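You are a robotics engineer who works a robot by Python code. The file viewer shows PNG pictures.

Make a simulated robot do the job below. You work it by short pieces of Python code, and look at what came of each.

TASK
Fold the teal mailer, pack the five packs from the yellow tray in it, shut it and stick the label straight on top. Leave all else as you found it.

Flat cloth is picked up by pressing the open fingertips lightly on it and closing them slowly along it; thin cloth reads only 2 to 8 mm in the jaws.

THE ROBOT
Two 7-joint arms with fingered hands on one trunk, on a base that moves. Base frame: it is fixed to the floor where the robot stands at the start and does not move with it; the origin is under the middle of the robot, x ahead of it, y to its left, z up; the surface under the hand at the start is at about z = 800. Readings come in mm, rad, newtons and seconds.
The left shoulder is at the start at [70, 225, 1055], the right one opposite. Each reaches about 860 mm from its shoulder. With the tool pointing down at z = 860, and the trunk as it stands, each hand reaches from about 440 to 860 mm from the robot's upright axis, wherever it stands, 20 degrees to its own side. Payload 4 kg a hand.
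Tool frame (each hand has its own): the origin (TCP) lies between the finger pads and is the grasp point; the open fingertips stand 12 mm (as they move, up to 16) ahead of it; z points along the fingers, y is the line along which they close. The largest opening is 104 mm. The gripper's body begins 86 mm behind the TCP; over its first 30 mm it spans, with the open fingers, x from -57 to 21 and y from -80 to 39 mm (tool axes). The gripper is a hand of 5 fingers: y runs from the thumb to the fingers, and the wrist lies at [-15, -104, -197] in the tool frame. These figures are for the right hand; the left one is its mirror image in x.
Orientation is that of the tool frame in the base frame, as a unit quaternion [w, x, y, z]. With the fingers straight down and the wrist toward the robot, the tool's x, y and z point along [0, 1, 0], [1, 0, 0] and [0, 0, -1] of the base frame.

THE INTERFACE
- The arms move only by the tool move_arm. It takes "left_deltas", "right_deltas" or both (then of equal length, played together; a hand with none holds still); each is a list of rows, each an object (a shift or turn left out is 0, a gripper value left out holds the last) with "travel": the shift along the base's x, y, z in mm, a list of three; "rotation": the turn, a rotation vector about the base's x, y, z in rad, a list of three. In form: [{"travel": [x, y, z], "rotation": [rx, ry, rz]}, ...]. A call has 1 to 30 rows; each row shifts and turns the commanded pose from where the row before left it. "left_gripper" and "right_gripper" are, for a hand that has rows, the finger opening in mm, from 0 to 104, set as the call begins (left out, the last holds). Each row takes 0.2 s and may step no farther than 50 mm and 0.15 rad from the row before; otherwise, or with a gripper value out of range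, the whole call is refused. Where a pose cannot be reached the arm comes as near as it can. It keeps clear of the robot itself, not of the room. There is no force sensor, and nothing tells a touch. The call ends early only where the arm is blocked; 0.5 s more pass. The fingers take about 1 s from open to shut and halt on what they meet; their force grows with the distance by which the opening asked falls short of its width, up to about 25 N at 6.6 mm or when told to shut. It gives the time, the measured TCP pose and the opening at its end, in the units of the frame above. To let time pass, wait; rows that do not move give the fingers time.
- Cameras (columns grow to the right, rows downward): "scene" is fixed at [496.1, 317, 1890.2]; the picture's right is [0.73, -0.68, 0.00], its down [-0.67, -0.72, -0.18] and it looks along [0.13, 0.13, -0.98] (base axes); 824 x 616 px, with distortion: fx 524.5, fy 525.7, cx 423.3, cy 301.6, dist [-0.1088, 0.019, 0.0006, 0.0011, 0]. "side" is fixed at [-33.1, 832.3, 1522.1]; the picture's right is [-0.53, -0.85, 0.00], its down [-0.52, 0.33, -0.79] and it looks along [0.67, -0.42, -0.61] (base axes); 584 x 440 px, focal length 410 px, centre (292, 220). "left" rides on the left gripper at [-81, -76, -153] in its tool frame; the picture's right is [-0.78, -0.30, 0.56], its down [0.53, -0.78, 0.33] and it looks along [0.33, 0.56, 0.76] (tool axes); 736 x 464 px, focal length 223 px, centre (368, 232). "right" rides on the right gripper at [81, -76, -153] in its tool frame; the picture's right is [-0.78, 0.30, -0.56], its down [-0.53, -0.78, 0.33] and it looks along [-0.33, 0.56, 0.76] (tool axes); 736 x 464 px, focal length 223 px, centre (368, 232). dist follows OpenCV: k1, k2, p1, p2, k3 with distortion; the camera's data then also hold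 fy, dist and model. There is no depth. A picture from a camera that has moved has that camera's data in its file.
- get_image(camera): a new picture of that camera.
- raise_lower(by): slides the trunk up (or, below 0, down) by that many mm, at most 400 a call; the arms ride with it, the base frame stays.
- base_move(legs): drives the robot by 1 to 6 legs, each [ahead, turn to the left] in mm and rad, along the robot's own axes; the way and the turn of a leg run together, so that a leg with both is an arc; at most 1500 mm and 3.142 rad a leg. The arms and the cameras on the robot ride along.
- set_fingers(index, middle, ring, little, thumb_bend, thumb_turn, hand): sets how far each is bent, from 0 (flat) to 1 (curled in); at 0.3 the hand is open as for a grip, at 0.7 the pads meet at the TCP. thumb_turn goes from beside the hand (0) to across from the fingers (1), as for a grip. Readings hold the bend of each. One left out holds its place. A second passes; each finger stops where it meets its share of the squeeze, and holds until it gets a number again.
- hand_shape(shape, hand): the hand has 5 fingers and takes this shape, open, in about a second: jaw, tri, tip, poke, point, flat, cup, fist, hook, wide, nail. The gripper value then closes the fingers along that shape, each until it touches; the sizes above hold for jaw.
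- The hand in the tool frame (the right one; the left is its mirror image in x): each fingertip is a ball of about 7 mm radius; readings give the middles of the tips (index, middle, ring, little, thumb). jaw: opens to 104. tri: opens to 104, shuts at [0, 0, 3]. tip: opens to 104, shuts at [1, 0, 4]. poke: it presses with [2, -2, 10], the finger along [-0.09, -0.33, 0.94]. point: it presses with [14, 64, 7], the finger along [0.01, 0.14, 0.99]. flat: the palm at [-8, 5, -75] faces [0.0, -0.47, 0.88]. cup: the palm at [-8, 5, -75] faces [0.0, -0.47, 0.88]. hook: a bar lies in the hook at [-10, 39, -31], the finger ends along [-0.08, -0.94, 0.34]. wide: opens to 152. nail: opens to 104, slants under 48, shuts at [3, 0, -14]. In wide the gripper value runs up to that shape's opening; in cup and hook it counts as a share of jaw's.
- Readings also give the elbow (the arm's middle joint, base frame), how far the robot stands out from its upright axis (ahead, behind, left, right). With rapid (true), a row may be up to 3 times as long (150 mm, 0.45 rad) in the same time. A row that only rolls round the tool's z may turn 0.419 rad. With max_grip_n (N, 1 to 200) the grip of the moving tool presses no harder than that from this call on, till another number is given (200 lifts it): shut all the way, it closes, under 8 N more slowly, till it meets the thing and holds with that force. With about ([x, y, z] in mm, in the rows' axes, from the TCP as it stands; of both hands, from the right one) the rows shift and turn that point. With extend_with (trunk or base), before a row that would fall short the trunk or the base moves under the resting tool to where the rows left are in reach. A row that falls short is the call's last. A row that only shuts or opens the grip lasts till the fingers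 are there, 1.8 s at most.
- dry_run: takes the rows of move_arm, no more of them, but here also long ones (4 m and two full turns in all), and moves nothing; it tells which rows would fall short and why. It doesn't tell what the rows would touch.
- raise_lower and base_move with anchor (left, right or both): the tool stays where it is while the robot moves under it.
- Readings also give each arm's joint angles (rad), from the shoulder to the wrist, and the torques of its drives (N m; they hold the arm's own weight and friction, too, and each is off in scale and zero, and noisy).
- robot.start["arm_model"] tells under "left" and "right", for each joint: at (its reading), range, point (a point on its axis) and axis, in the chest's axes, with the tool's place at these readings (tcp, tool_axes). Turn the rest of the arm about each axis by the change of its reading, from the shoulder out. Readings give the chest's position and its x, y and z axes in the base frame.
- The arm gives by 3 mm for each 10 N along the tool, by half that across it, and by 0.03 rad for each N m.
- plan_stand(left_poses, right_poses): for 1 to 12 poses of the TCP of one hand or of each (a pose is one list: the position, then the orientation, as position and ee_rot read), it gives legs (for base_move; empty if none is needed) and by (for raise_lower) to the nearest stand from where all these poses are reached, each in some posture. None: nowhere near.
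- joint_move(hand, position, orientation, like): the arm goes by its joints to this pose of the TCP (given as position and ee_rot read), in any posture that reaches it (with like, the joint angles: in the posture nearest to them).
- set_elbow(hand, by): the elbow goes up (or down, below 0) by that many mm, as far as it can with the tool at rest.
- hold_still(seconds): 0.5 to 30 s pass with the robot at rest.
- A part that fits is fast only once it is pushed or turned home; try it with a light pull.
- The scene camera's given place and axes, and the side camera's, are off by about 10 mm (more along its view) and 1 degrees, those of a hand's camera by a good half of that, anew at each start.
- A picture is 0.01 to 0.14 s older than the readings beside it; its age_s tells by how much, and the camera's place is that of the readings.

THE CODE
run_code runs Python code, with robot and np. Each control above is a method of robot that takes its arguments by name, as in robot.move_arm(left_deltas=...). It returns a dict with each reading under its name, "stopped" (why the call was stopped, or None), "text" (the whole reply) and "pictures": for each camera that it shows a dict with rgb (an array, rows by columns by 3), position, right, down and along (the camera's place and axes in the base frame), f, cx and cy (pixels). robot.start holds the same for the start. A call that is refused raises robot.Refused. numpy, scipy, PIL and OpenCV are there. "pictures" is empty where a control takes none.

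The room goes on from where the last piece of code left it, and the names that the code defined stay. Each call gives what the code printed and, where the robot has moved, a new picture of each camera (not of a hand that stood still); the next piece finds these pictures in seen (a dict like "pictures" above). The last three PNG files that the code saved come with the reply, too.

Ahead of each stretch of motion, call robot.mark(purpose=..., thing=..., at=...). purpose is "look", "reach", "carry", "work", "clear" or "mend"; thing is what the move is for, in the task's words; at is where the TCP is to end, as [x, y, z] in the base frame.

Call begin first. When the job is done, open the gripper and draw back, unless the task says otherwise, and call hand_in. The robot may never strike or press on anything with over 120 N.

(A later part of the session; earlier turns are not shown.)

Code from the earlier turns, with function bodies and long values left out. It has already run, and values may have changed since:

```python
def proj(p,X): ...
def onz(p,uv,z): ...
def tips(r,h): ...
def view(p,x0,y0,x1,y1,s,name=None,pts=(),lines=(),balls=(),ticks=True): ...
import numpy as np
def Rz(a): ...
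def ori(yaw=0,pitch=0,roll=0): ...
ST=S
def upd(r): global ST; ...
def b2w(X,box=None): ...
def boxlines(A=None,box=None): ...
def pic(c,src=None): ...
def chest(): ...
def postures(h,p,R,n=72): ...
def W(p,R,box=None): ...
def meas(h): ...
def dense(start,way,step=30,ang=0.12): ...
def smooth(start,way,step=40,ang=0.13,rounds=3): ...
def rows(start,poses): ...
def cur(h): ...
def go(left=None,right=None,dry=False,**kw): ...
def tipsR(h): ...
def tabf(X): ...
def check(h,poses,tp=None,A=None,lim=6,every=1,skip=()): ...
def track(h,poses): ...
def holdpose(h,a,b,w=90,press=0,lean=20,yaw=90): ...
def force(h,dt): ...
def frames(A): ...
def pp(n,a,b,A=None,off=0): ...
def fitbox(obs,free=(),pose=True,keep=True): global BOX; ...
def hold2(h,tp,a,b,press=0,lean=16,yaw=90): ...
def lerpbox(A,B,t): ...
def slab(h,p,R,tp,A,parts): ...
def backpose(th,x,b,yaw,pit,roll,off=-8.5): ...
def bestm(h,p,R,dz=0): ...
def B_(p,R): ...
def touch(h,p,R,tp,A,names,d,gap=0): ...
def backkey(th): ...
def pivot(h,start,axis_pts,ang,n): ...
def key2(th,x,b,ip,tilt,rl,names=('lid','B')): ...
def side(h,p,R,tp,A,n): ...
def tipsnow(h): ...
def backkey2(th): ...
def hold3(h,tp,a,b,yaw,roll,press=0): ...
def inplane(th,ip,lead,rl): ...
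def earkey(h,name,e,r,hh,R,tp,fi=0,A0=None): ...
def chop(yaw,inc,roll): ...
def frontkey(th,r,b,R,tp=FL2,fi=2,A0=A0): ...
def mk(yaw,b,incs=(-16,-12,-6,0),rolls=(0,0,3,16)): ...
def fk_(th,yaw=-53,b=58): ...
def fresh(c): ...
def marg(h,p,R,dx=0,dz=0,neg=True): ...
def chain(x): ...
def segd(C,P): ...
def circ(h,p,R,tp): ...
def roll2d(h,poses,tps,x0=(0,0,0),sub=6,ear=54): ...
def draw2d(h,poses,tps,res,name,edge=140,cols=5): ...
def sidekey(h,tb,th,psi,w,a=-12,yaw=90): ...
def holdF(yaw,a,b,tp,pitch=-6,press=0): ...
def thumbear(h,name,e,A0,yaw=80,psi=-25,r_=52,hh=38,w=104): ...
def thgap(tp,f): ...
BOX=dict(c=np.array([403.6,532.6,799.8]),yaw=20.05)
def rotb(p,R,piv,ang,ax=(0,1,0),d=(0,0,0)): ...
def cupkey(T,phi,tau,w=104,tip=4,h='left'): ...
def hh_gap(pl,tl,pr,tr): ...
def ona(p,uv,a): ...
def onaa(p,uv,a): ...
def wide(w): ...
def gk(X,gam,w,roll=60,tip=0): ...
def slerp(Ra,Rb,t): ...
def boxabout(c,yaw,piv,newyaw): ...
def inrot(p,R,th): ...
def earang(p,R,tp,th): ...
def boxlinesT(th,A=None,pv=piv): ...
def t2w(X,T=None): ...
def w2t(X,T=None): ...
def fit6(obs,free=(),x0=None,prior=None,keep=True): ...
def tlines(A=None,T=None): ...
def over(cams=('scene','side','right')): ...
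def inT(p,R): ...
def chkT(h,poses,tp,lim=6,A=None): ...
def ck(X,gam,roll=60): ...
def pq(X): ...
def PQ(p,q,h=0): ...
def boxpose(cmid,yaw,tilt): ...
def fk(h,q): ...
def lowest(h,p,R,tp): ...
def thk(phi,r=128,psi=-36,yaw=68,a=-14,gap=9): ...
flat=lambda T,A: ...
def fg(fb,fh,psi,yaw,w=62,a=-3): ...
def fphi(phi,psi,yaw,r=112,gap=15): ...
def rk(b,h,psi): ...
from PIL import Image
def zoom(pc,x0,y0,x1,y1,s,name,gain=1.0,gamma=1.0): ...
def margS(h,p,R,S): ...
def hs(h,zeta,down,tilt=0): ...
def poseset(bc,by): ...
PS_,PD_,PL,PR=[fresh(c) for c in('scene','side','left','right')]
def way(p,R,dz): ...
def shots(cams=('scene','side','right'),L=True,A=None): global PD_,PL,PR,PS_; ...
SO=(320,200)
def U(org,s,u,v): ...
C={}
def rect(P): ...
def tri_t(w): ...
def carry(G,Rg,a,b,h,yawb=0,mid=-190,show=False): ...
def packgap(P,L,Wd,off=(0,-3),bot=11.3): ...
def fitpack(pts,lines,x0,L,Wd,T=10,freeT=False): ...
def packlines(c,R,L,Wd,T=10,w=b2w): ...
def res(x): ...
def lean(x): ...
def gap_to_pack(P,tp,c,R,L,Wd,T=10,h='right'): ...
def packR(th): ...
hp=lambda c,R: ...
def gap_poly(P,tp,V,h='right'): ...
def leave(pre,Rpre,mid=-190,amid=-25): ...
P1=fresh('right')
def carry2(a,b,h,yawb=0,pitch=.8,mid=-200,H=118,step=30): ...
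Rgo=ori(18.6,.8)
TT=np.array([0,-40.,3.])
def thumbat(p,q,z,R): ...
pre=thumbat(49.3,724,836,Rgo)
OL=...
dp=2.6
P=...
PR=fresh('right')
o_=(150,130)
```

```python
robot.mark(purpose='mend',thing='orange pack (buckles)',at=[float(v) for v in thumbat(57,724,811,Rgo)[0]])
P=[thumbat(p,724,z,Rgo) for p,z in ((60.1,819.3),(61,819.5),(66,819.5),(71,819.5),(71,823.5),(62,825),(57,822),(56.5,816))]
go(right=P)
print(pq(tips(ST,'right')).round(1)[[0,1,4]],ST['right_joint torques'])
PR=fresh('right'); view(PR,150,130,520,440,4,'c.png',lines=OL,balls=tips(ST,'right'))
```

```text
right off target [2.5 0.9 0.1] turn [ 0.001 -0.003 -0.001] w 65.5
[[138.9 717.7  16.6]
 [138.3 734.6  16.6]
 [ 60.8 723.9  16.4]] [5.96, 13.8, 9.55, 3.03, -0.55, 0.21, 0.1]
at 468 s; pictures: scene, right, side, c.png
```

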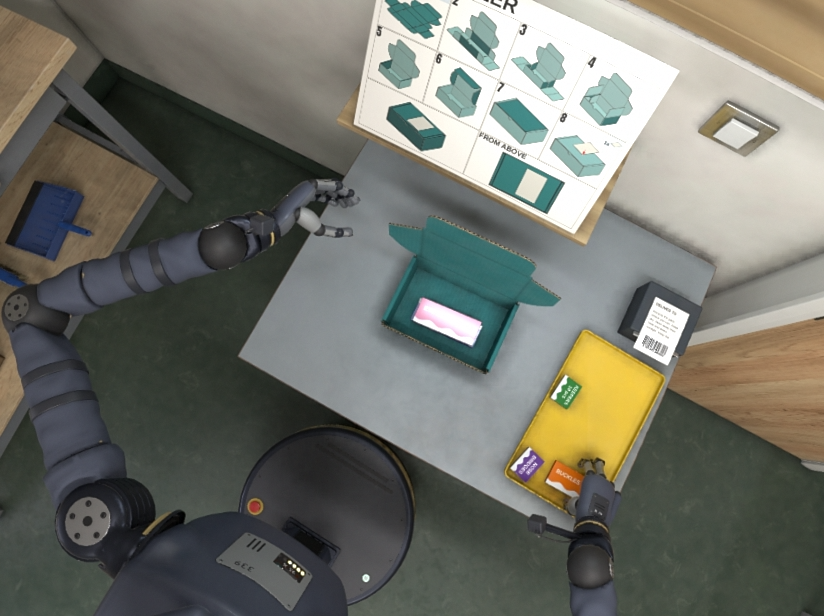

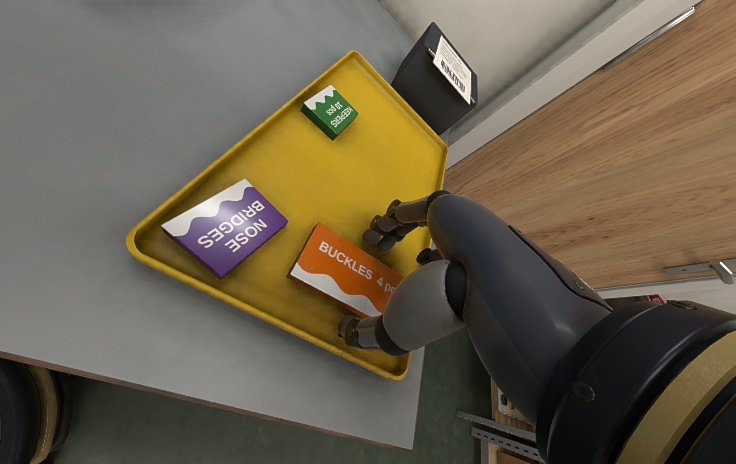

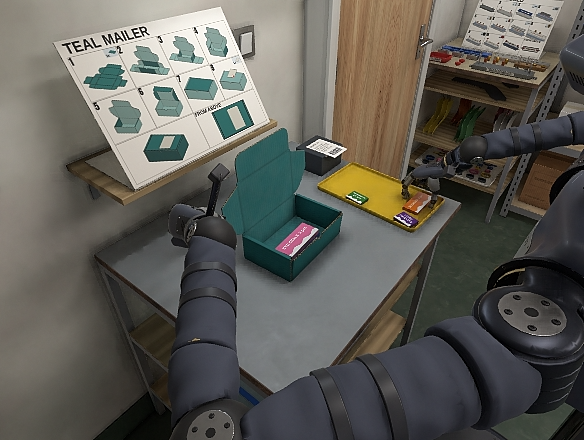

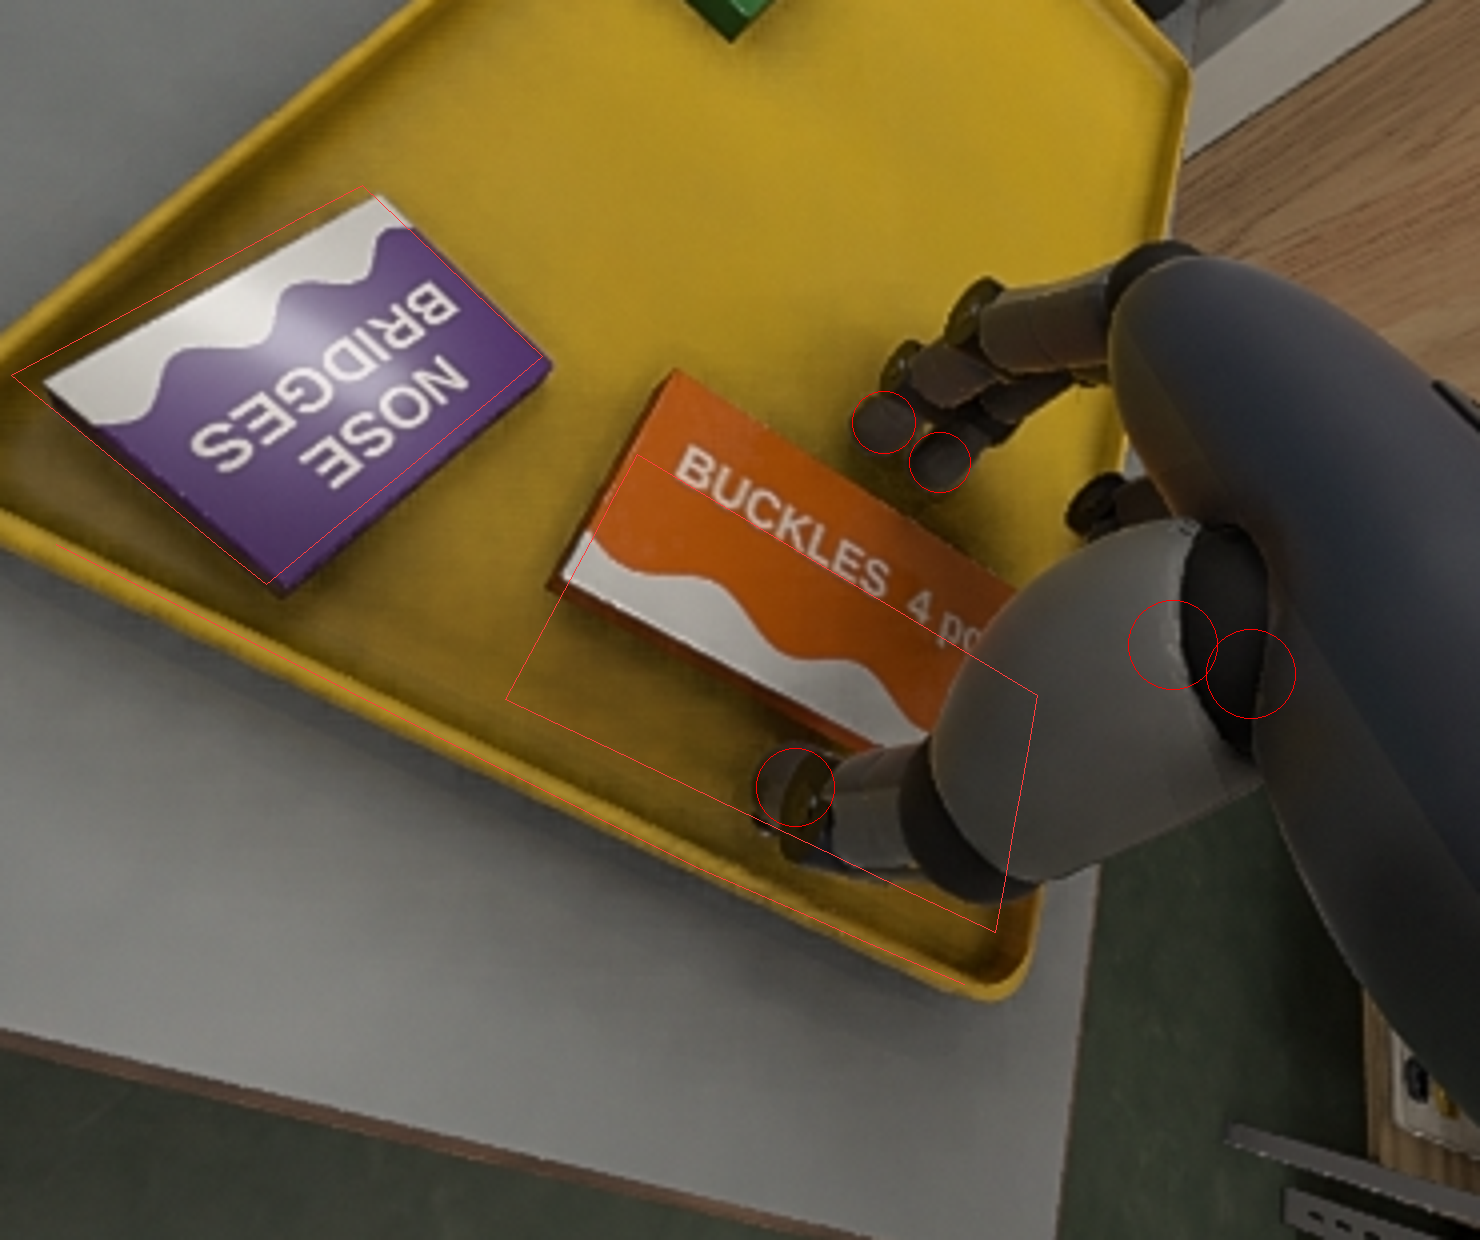

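```python
robot.mark(purpose='reach',thing='orange pack (buckles)',at=[float(v) for v in thumbat(57.5,724,811,Rgo)[0]])
G=thumbat(57.5,724,810.9,Rgo)
go(right=[thumbat(57.5,724,812.5,Rgo),G])
print(pq(tips(ST,'right')).round(1)[[0,1,4]],ST['right_joint torques'])
go(right=[G],right_gripper=0,max_grip_n=8)
print(ST['time'],ST['right_fingertips'],pq(tips(ST,'right')).round(1)[[0,1,4]],ST['right_joint torques'])
P0=fresh('right'); view(P0,230,160,450,380,5,'c.png',balls=tips(ST,'right'))
```

```text
right off target [1.8 1.  2.3] turn [ 0.001 -0.     0.001] w 65.8
[[139.2 717.2  13.6]
 [138.6 734.2  13.6]
 [ 58.9 723.7  13.3]] [5.38, 12.83, 7.74, 2.77, -0.38, -0.05, 0.03]
right off target [2.3 1.1 2. ] turn [ 0.001 -0.003 -0.002] w 43.6
470.6 [[8.7, 19.7, 4.7], [-8.2, 18.9, 4.1], [-24.6, -6.9, -55.9], [-35.7, -7.3, -62.0], [0.2, -40.7, 3.9]] [[119.9 716.2  12.3]
 [118.8 733.   12.9]
 [ 59.3 723.4  12.1]] [5.19, 13.8, 7.86, 3.19, -0.47, 0.05, 0.03]
at 471 s; pictures: scene, right, side, c.png
```

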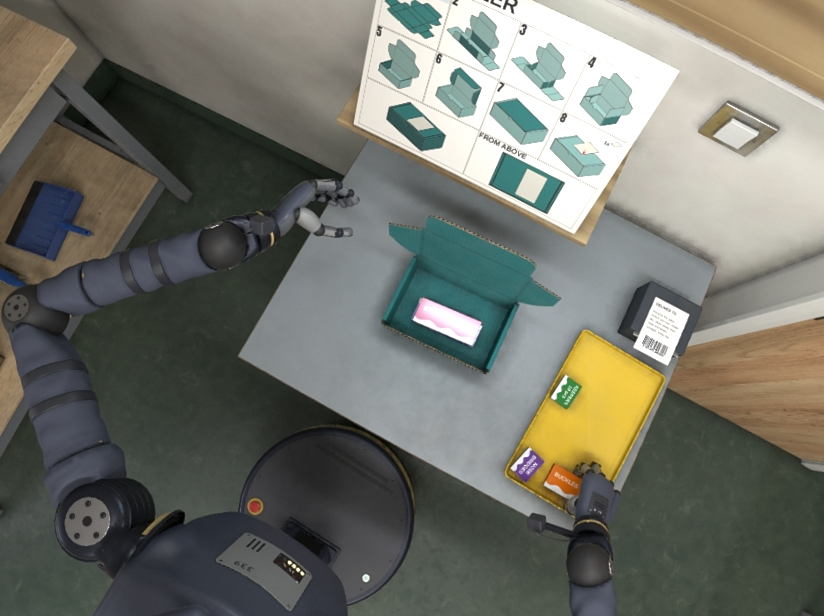

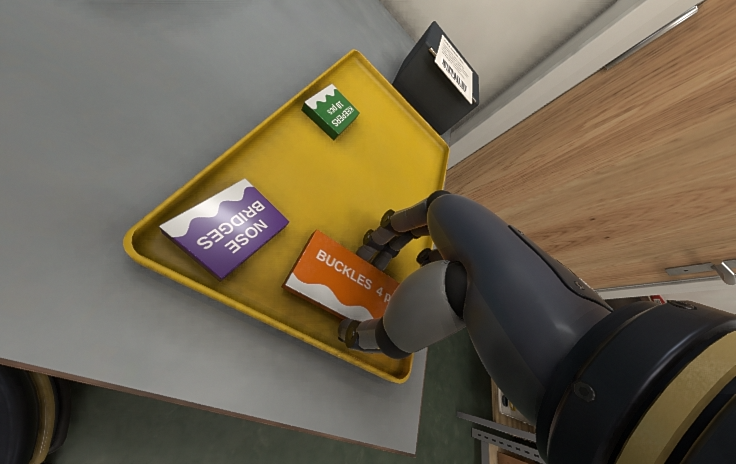

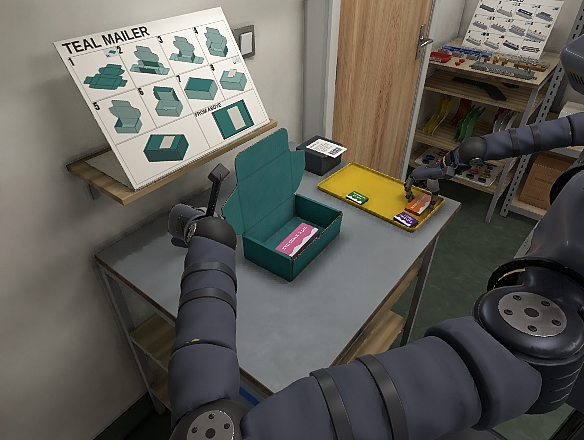

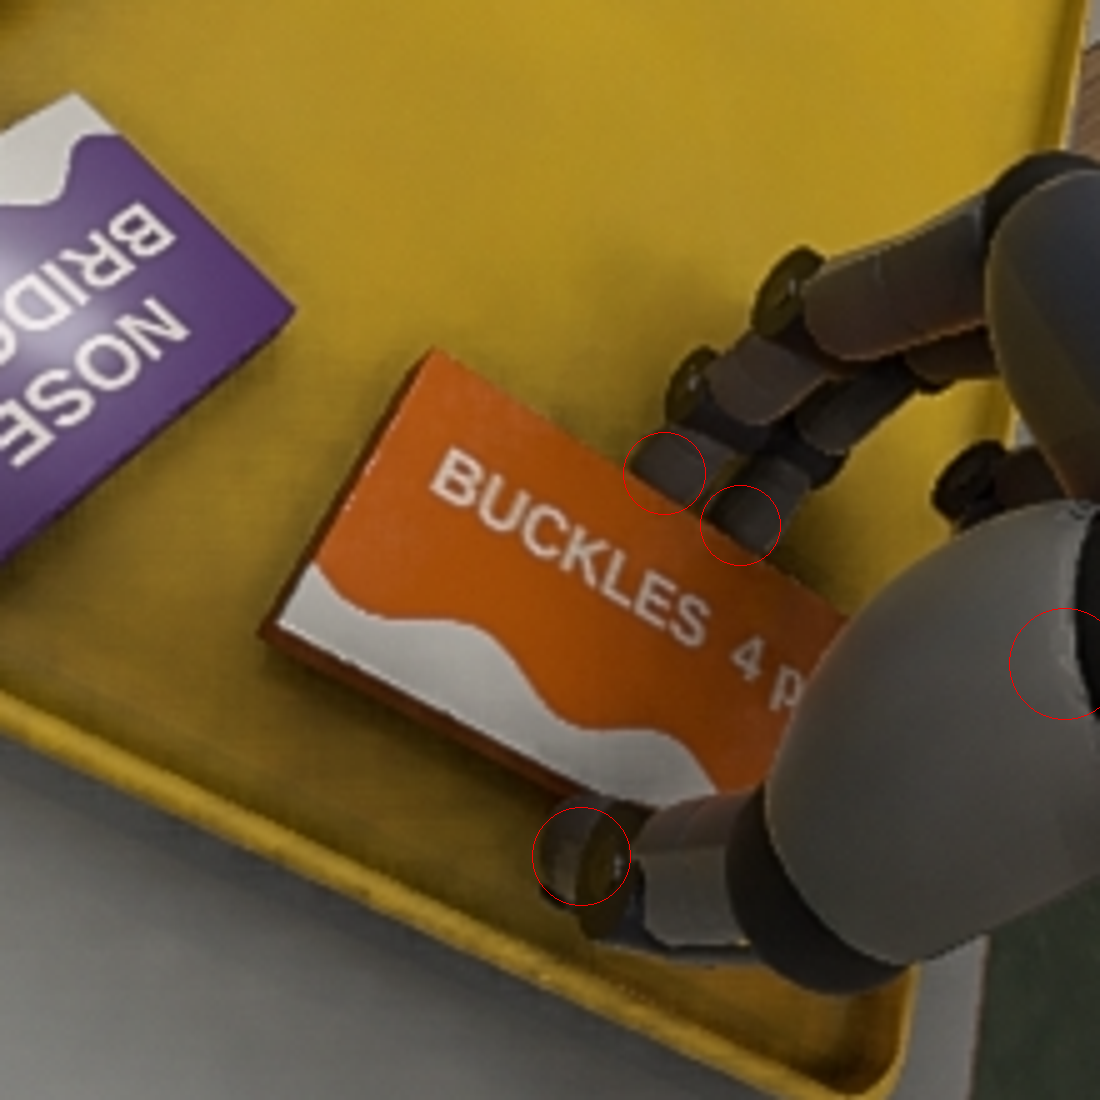

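```python
def thick(pc,o,s,top,bot,zf=804):
    Xb=np.ravel(onz(pc,U(o,s,*bot),zf)); zs=np.arange(0,20,.1)
    d=[np.linalg.norm(np.ravel(proj(pc,Xb+[0,0,z]))-U(o,s,*top)) for z in zs]; return zs[np.argmin(d)].round(1),round(min(d),2)
print('orange',thick(P0,(230,160),5,(277,622),(258,634)))
ims=[view(P1,270,200,420,350,6),view(P0,270,200,420,350,6)]
im=Image.new('RGB',(1800,900)); [im.paste(Image.fromarray(np.clip(np.asarray(i)*1.7,0,255).astype('uint8')),(900*k,0)) for k,i in enumerate(ims)]; im.save('a.png')
zoom(PD_,370,175,460,240,14,'b.png',gain=1.3)
```

```text
orange (np.float64(9.4), np.float64(0.19))
at 471 s; pictures: a.png, b.png
```

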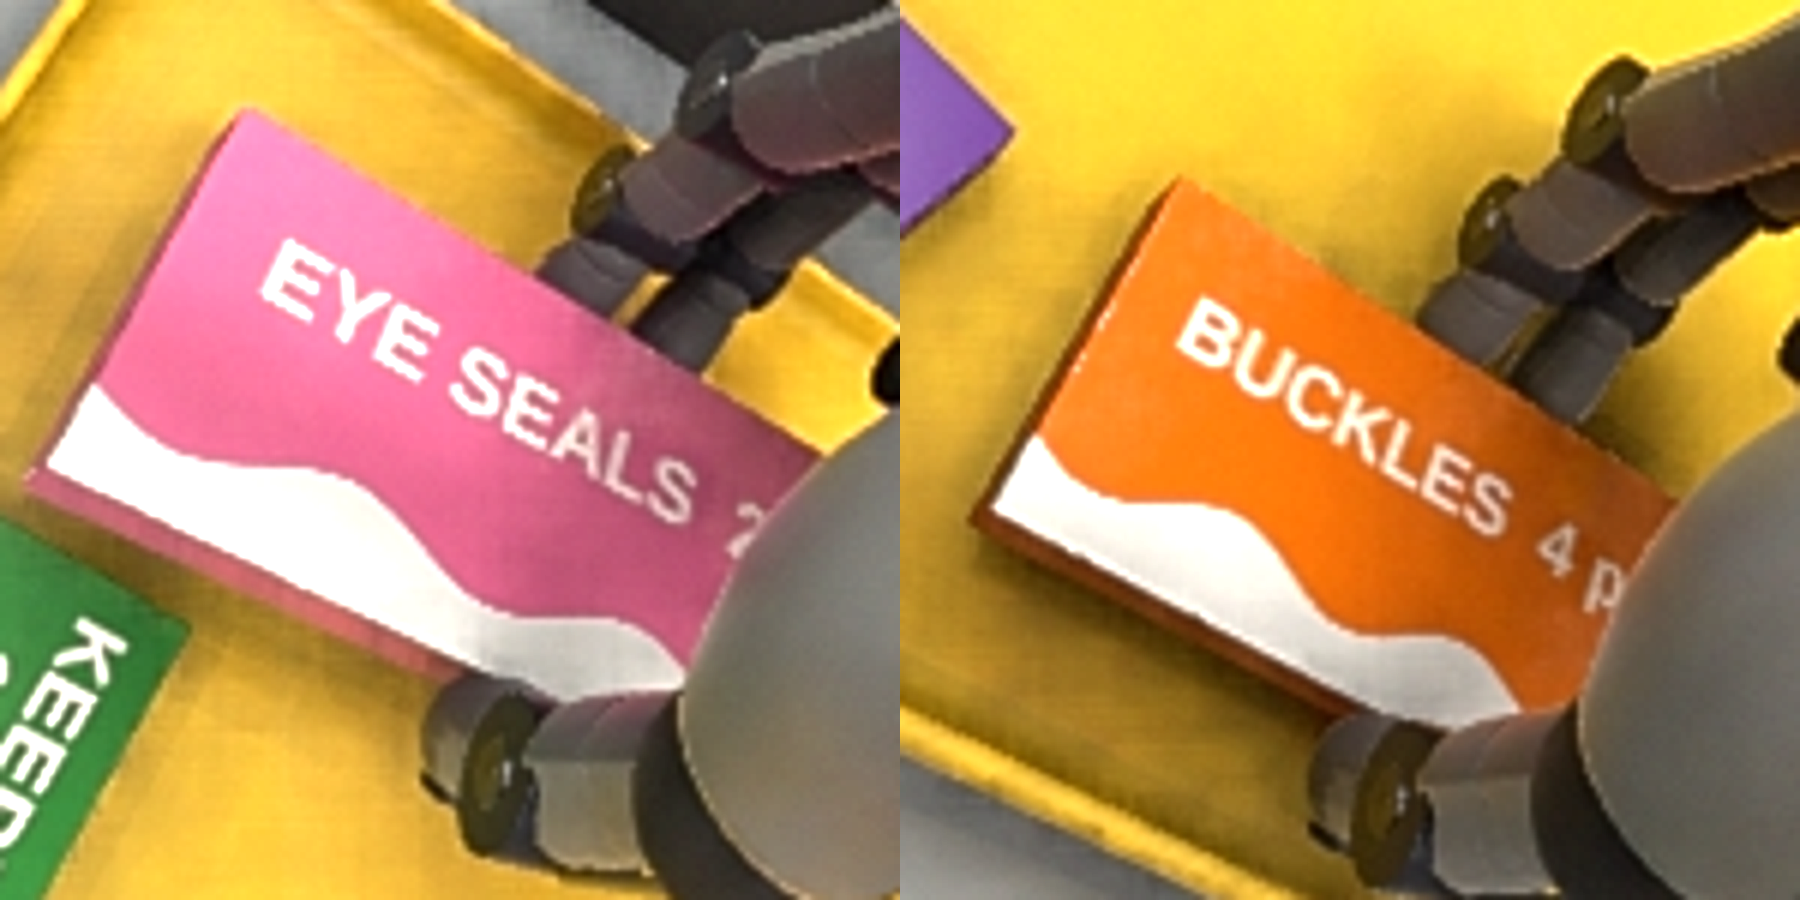

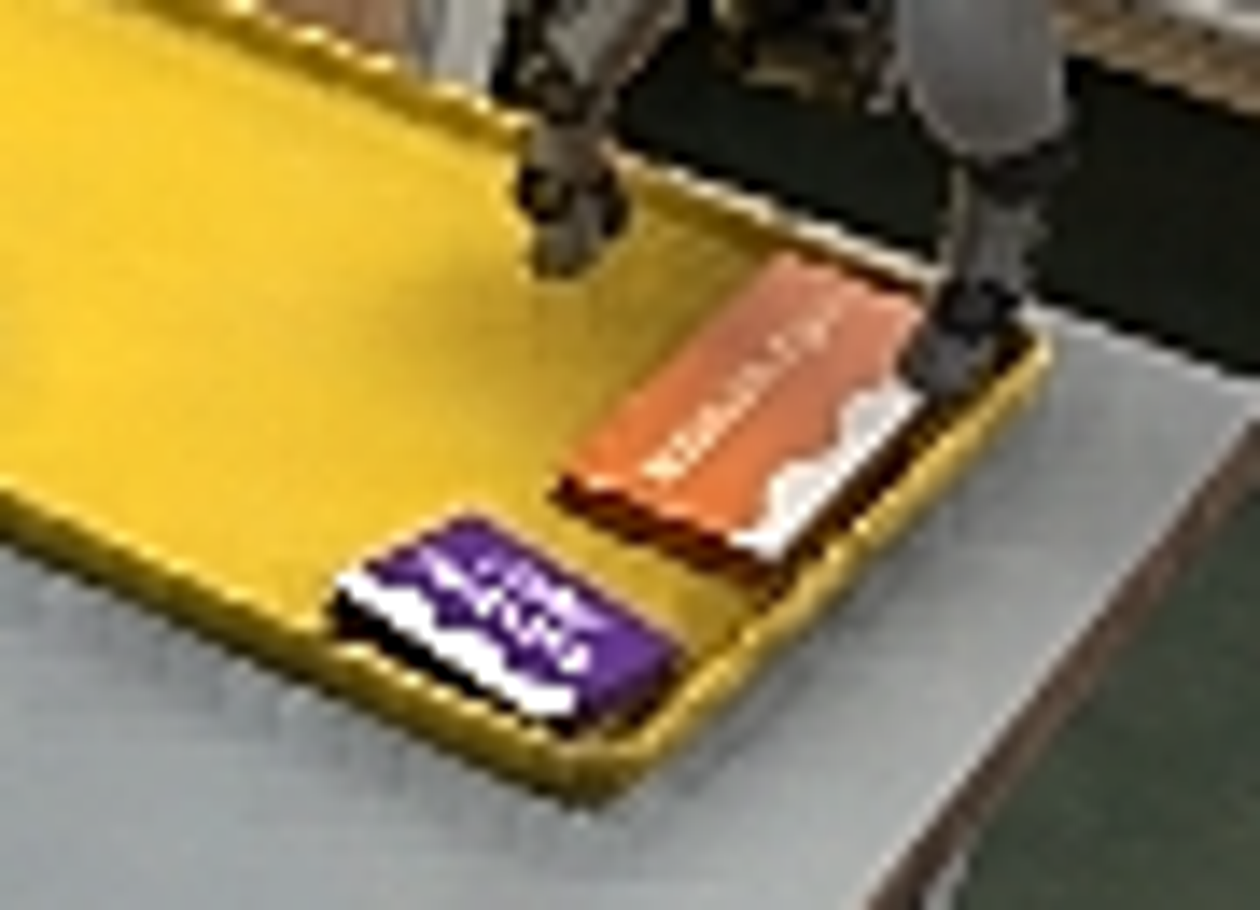

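```python
Rgo2=ori(18.6,-.6)
G2=thumbat(57.5,724,810.2,Rgo2)
go(right=[G2,G2],max_grip_n=6)
upd(robot.hold_still(seconds=2))
print(ST['time'],ST['right_gripper_width'],ST['right_fingertips'],pq(tips(ST,'right')).round(1)[[0,1,4]],ST['right_joint torques'])
Q0=fresh('right')
robot.mark(purpose='carry',thing='orange pack (buckles)',at=[float(v) for v in b2w(np.array([-6,0,37.]))])
go(right=[(G2[0]+[0,0,z],Rgo2) for z in (3,7,14,25)])
Q1=fresh('right'); f1=ST['right_fingertips']; t1=ST['time']
upd(robot.hold_still(seconds=1.5)); Q2=fresh('right'); print(t1,f1,ST['time'],ST['right_gripper_width'],ST['right_fingertips'],ST['right_joint torques'])
def trip(ps,name='a.png'):
    im=Image.new('RGB',(640*len(ps),640)); [im.paste(Image.fromarray(np.clip(np.asarray(view(p,265,200,425,360,4))*1.5,0,255).astype('uint8')),(640*k,0)) for k,p in enumerate(ps)]; im.save(name)
trip((Q0,Q1,Q2))
```

```text
right off target [2.4 2.  2.3] turn [ 0.005 -0.011  0.001] w 39.9
473.5 39.9 [[8.6, 18.8, 4.6], [-9.8, 18.4, 4.1], [-25.2, -4.8, -64.3], [-36.7, -5.6, -69.4], [-0.1, -40.0, 2.8]] [[119.3 715.6  10.7]
 [118.6 734.   11.2]
 [ 60.4 723.2  12.5]] [4.48, 12.8, 6.49, 3.02, -0.34, -0.15, 0.04]
right off target [1.8 1.1 0.1] turn [ 0.    -0.008  0.001] w 38.8
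475.1 [[8.6, 18.8, 4.6], [-9.4, 18.9, 3.6], [-25.2, -4.8, -64.3], [-36.7, -5.6, -69.4], [-0.6, -39.3, 3.1]] 476.6 38.8 [[8.6, 18.8, 4.6], [-9.4, 18.9, 3.6], [-25.2, -4.8, -64.3], [-36.7, -5.6, -69.4], [-0.6, -39.3, 3.1]] [6.38, 13.66, 9.67, 3.02, -0.51, 0.19, 0.08]
at 477 s; pictures: scene, right, side, a.png
```

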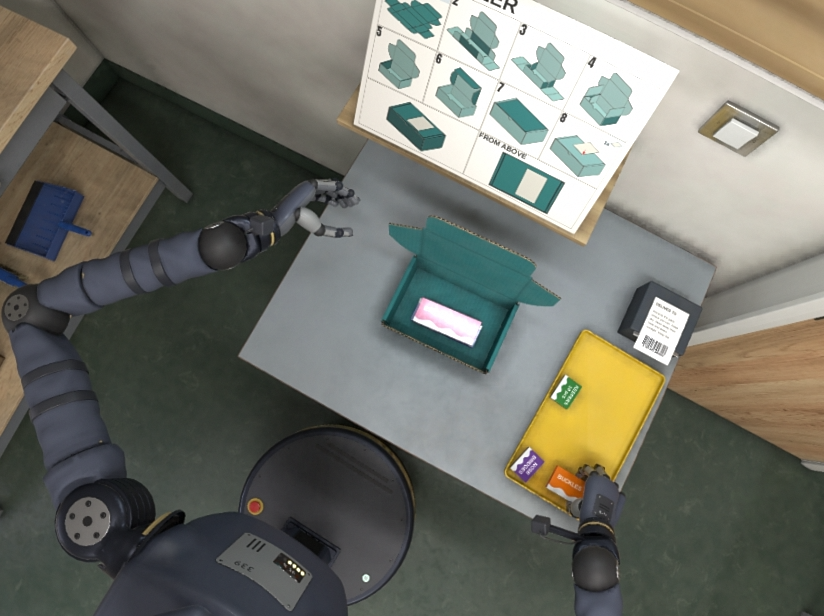

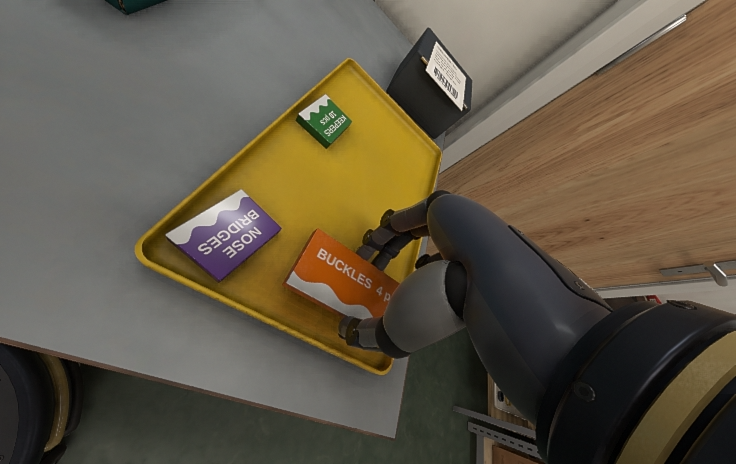

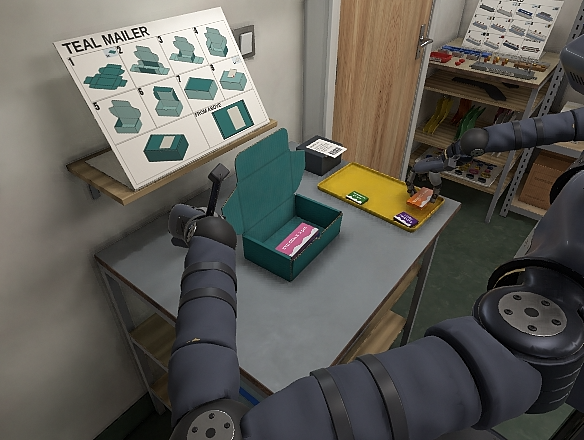

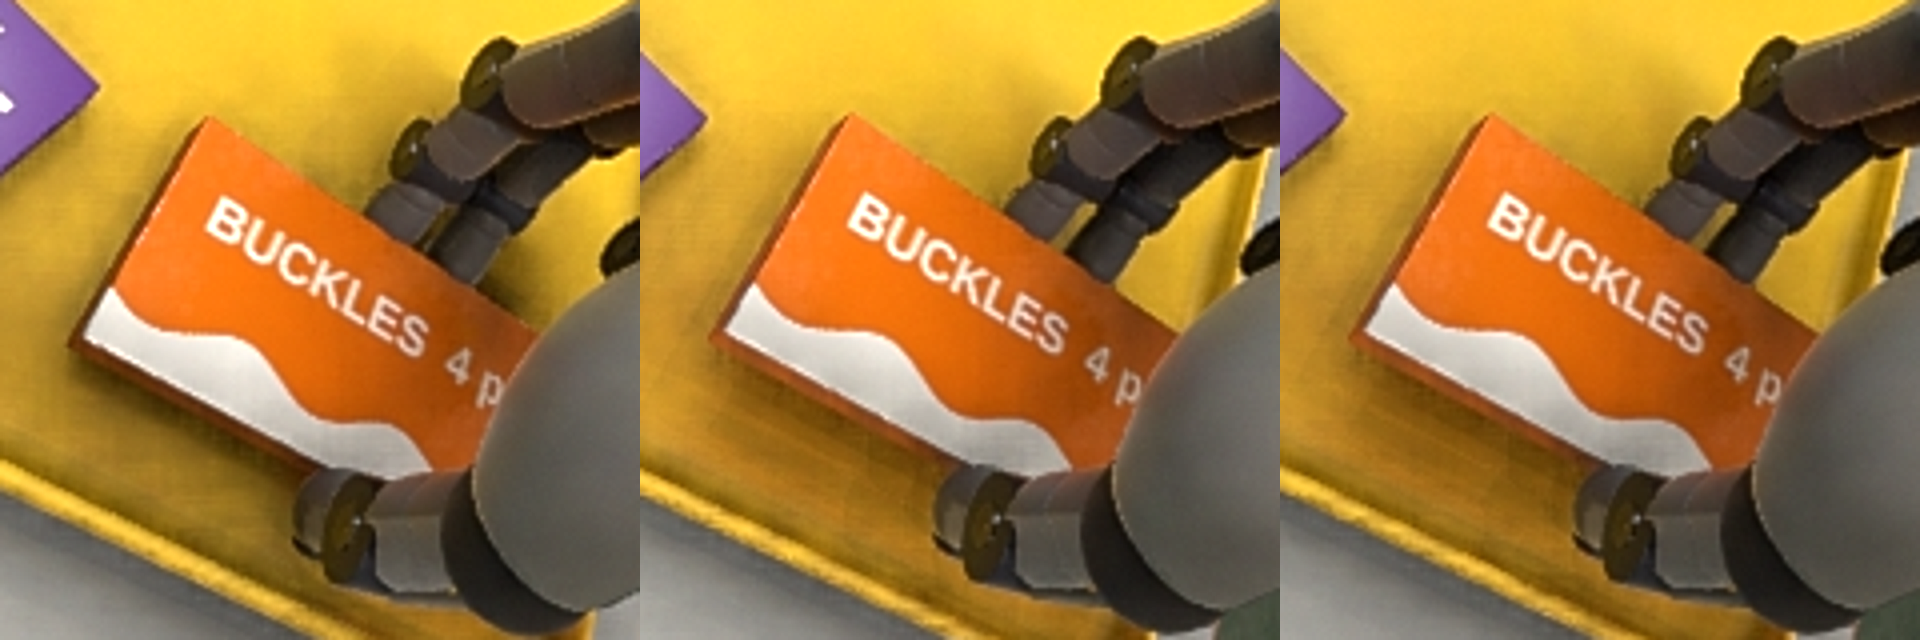

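```python
P=carry2(-2.5,2.5,36,yawb=0,pitch=-.6); check('right',P,tri_t(50),lim=10); check('right',P[-3:],tri_t(72),lim=10); track('right',P); print(len(P),packgap(P,106,48,(0,-10.4)))
go(right=P)
print(ST['right_gripper_width'],ST['right_fingertips'],B_(*meas('right'))[0],ST['right_joint torques'])
shots(('scene','side','right'),L=False)
```

```text
0 [(9.0, 'f1', 'B'), (9.1, 'f1', 'lid')]
1 [(8.7, 'f1', 'B'), (9.6, 'f1', 'lid')]
2 [(8.7, 'f1', 'B'), (9.9, 'f1', 'lid')]
right end q [ 1.06  0.33 -1.17  1.55  0.55 -1.39  0.97] least margin 0.37 elbow [488.  51. 987.]
22 (28.873222850108387, 'oR')
right off target [2.  0.8 3.4] turn [ 0.004 -0.01   0.006] w 39.1
39.1 [[8.6, 18.8, 4.6], [-9.4, 18.9, 3.6], [-25.2, -4.8, -64.3], [-36.7, -5.6, -69.4], [-0.6, -39.3, 3.1]] [-0.31695884  2.47188588 39.4010554 ] [10.31, -1.43, 4.19, 5.03, -0.13, -0.29, 0.1]
at 481 s; pictures: scene, right, side, a.png, b.png, c.png
```

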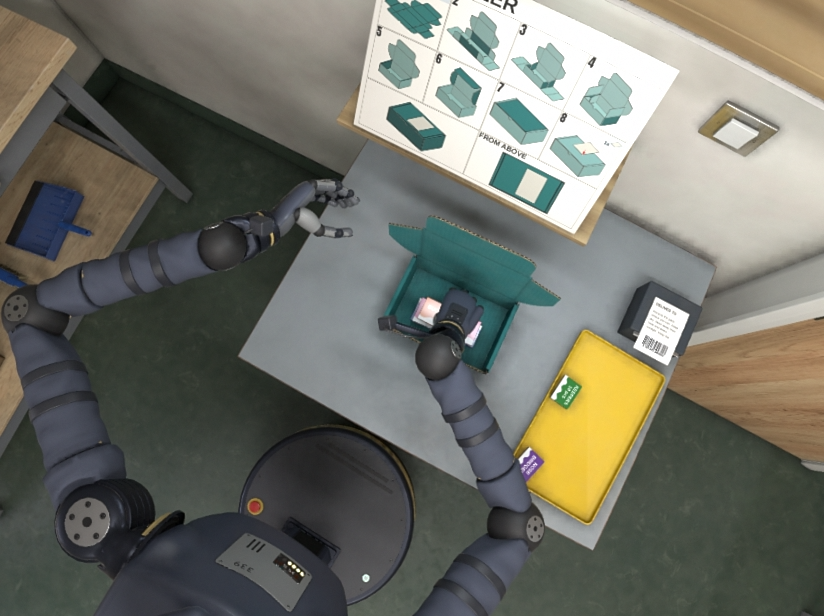

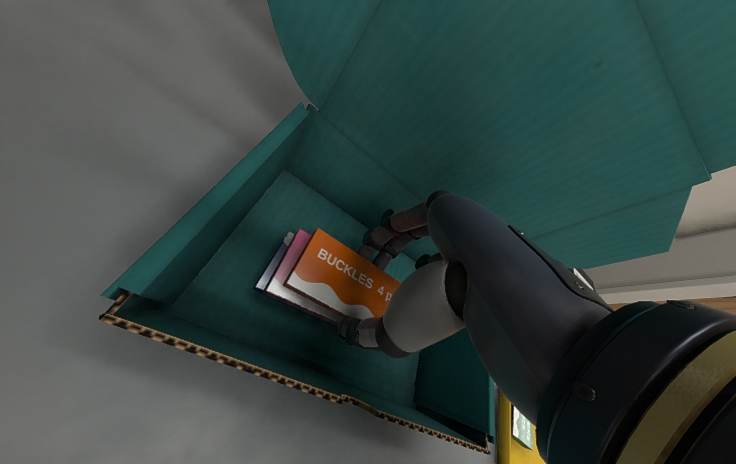

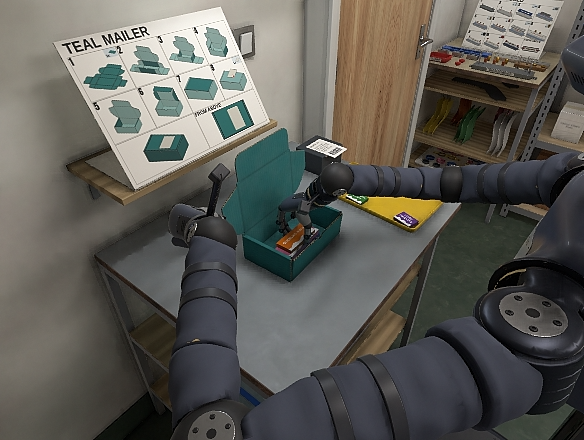

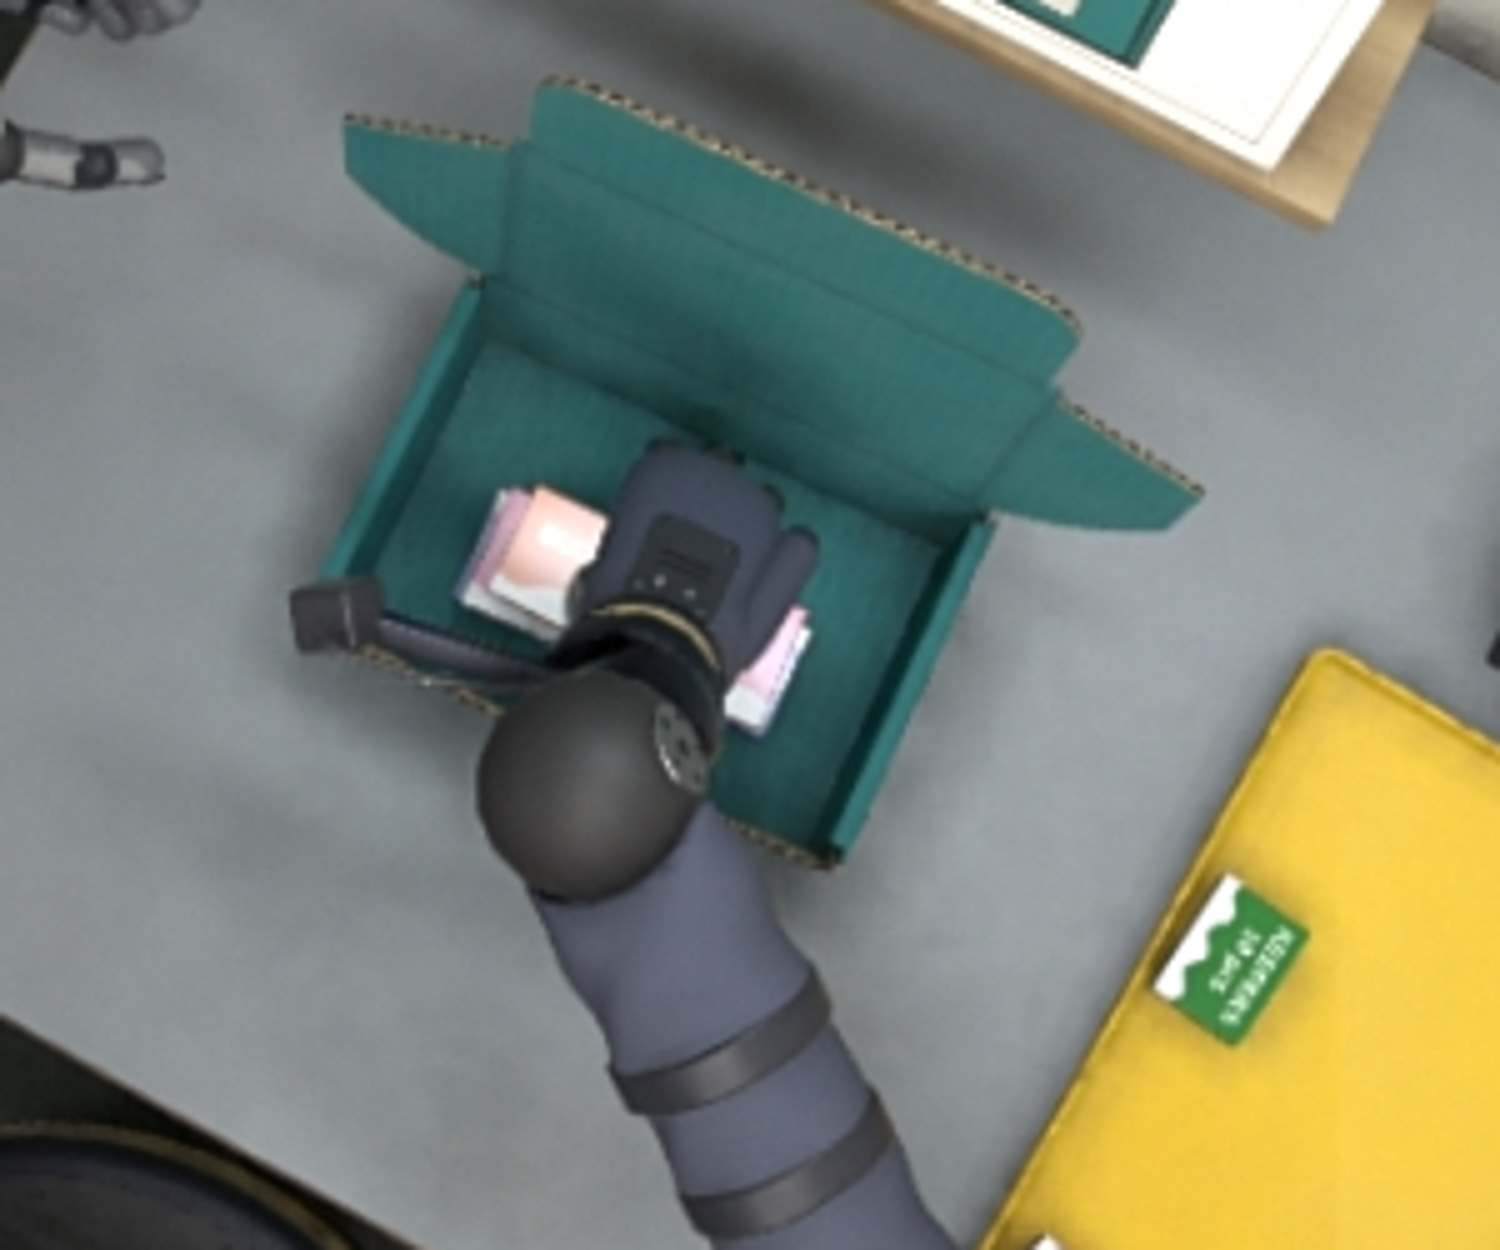

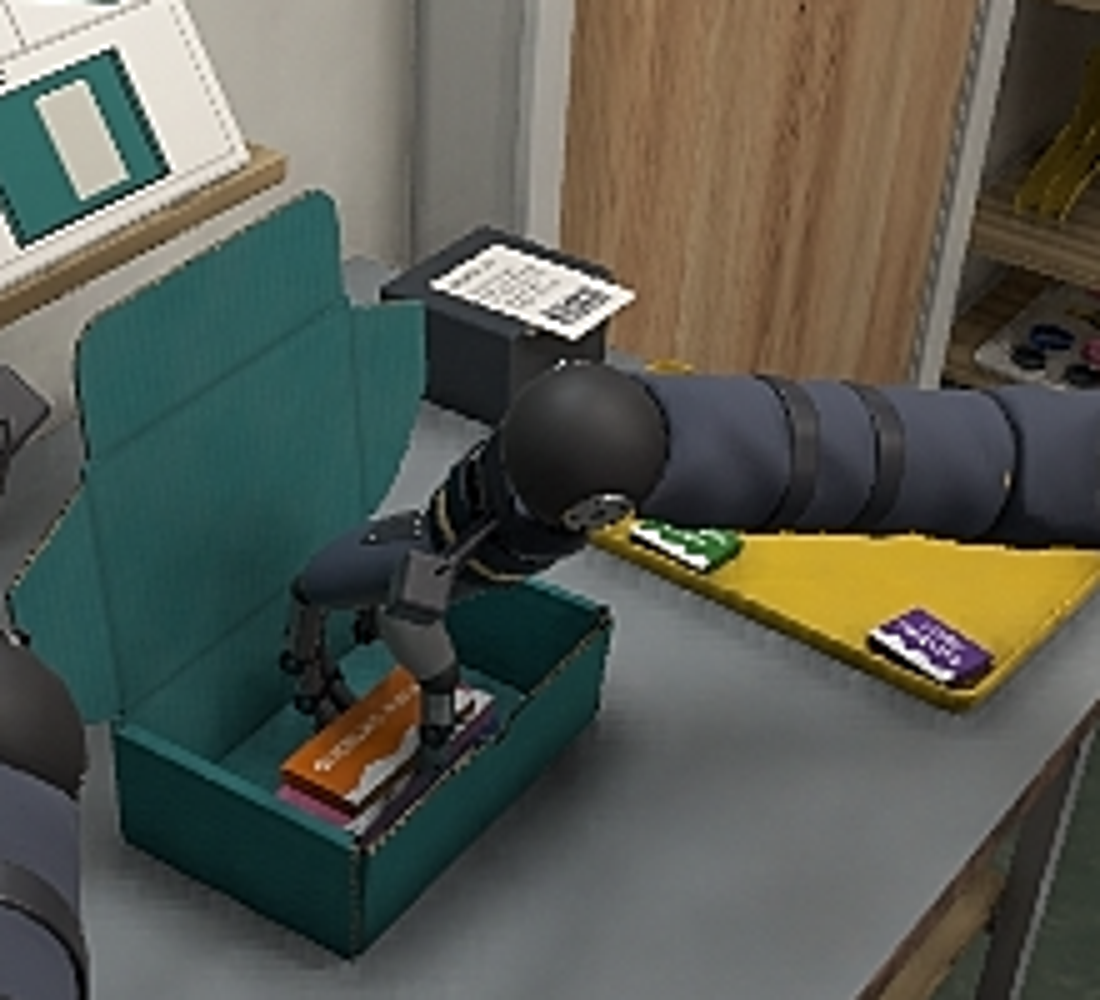

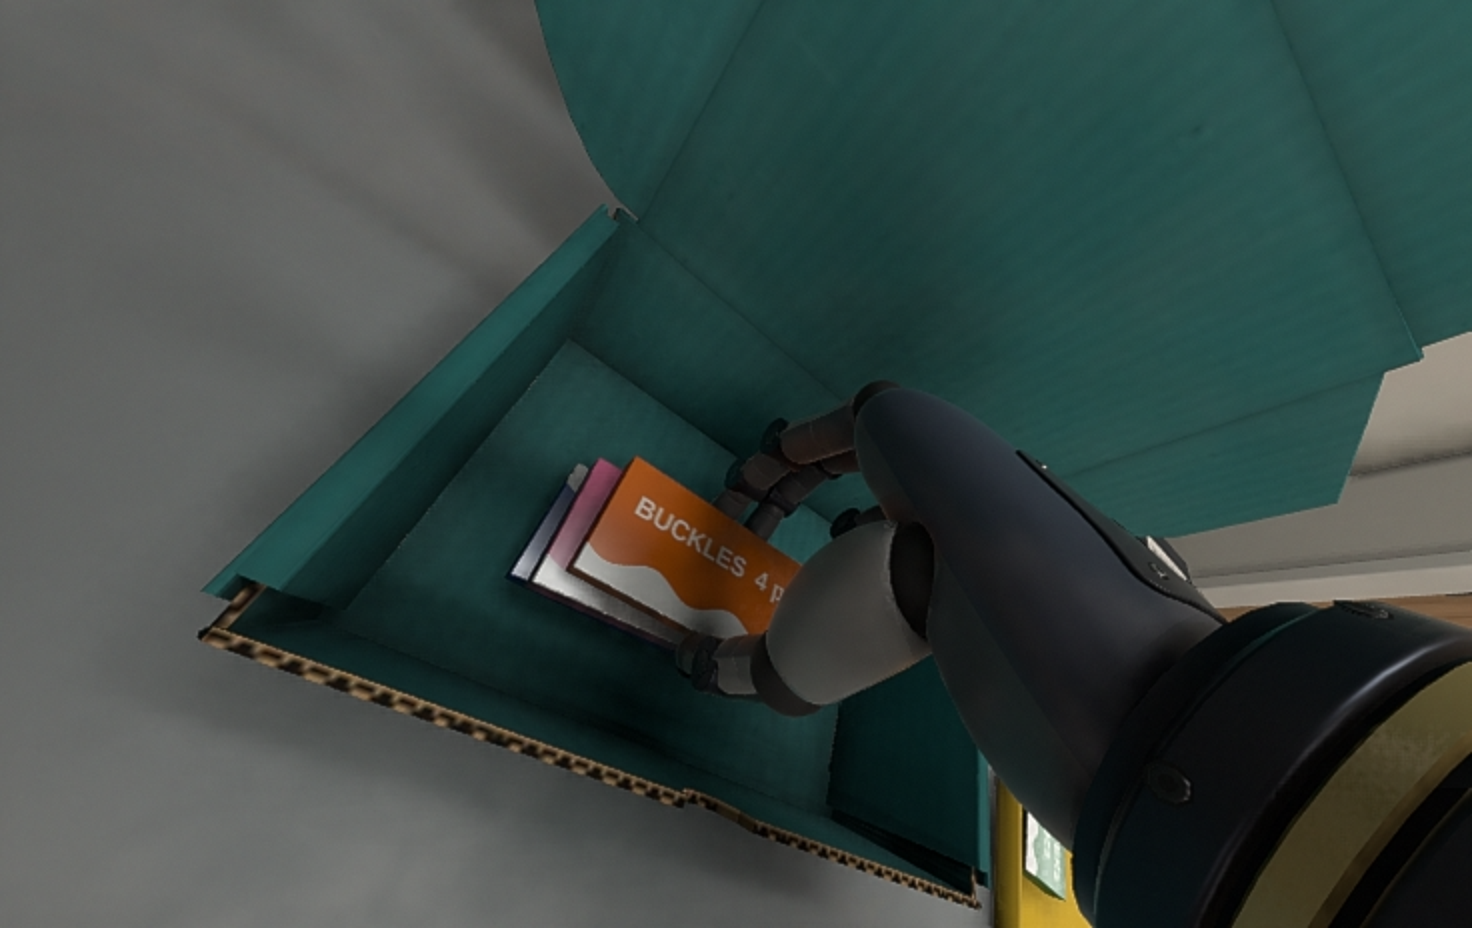

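```python
gr=rect([np.ravel(onz(PS_,U(SO,5,*p),814)) for p in [(1153,990),(1228,875),(1312,932),(1235,1049)]]); print(gr)
Cg=np.r_[gr[0][:2],0]; Rgg=ori(11.5,0)
def leave(pre,Rpre,mid=-190,amid=-25,H=112):
    p,R=cur('right'); pb,Rb=B_(p,R); Rv=Rz(BOX['yaw'])@ori(0,0)
    way=[(b2w(np.array([pb[0]-4,pb[1],H])),Rv),(b2w(np.array([amid,mid,H+3.])),slerp(Rv,Rpre,.7)),(pre+[0,0,35],Rpre),(pre,Rpre)]
    return [(p+[0,0,1.5],R),(p+[0,0,2],R),(p+[0,0,5],R)]+smooth((p+[0,0,5],R),way,step=40,ang=.13)
P=leave(Cg+[0,0,836],Rgg,amid=-25); check('right',P[2:],tri_t(74),lim=8); track('right',P); print(len(P))
robot.mark(purpose='reach',thing='green pack (keepers)',at=[float(Cg[0]),float(Cg[1]),814.])
go(right=P,right_gripper=74)
shots(('scene','side','right'),L=False)
GL=packlines(np.r_[Cg[:2],814],Rz(11.5),57,40.3,w=lambda v:v)
view(PR,230,160,450,380,5,'c.png',lines=GL,balls=tips(ST,'right')); print(ST['right_fingertips'])
```

```text
(array([730.1, 129.1, 814. ]), np.float64(56.7), np.float64(40.6), np.float64(12.0), np.float64(102.4))
right end q [ 0.89  0.93 -0.96  1.7   0.75 -1.18  0.79] least margin 0.47 elbow [ 428. -141. 1015.]
13
right off target [ 1.6 -0.3 -1.3] turn [ 0.004 -0.001  0.005] w 75.5
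[[8.9, 44.2, 4.3], [-9.1, 44.2, 4.4], [-24.6, -7.6, -56.1], [-36.3, -8.0, -62.4], [0.2, -45.3, 2.8]]
at 484 s; pictures: scene, right, side, a.png, b.png, c.png
```

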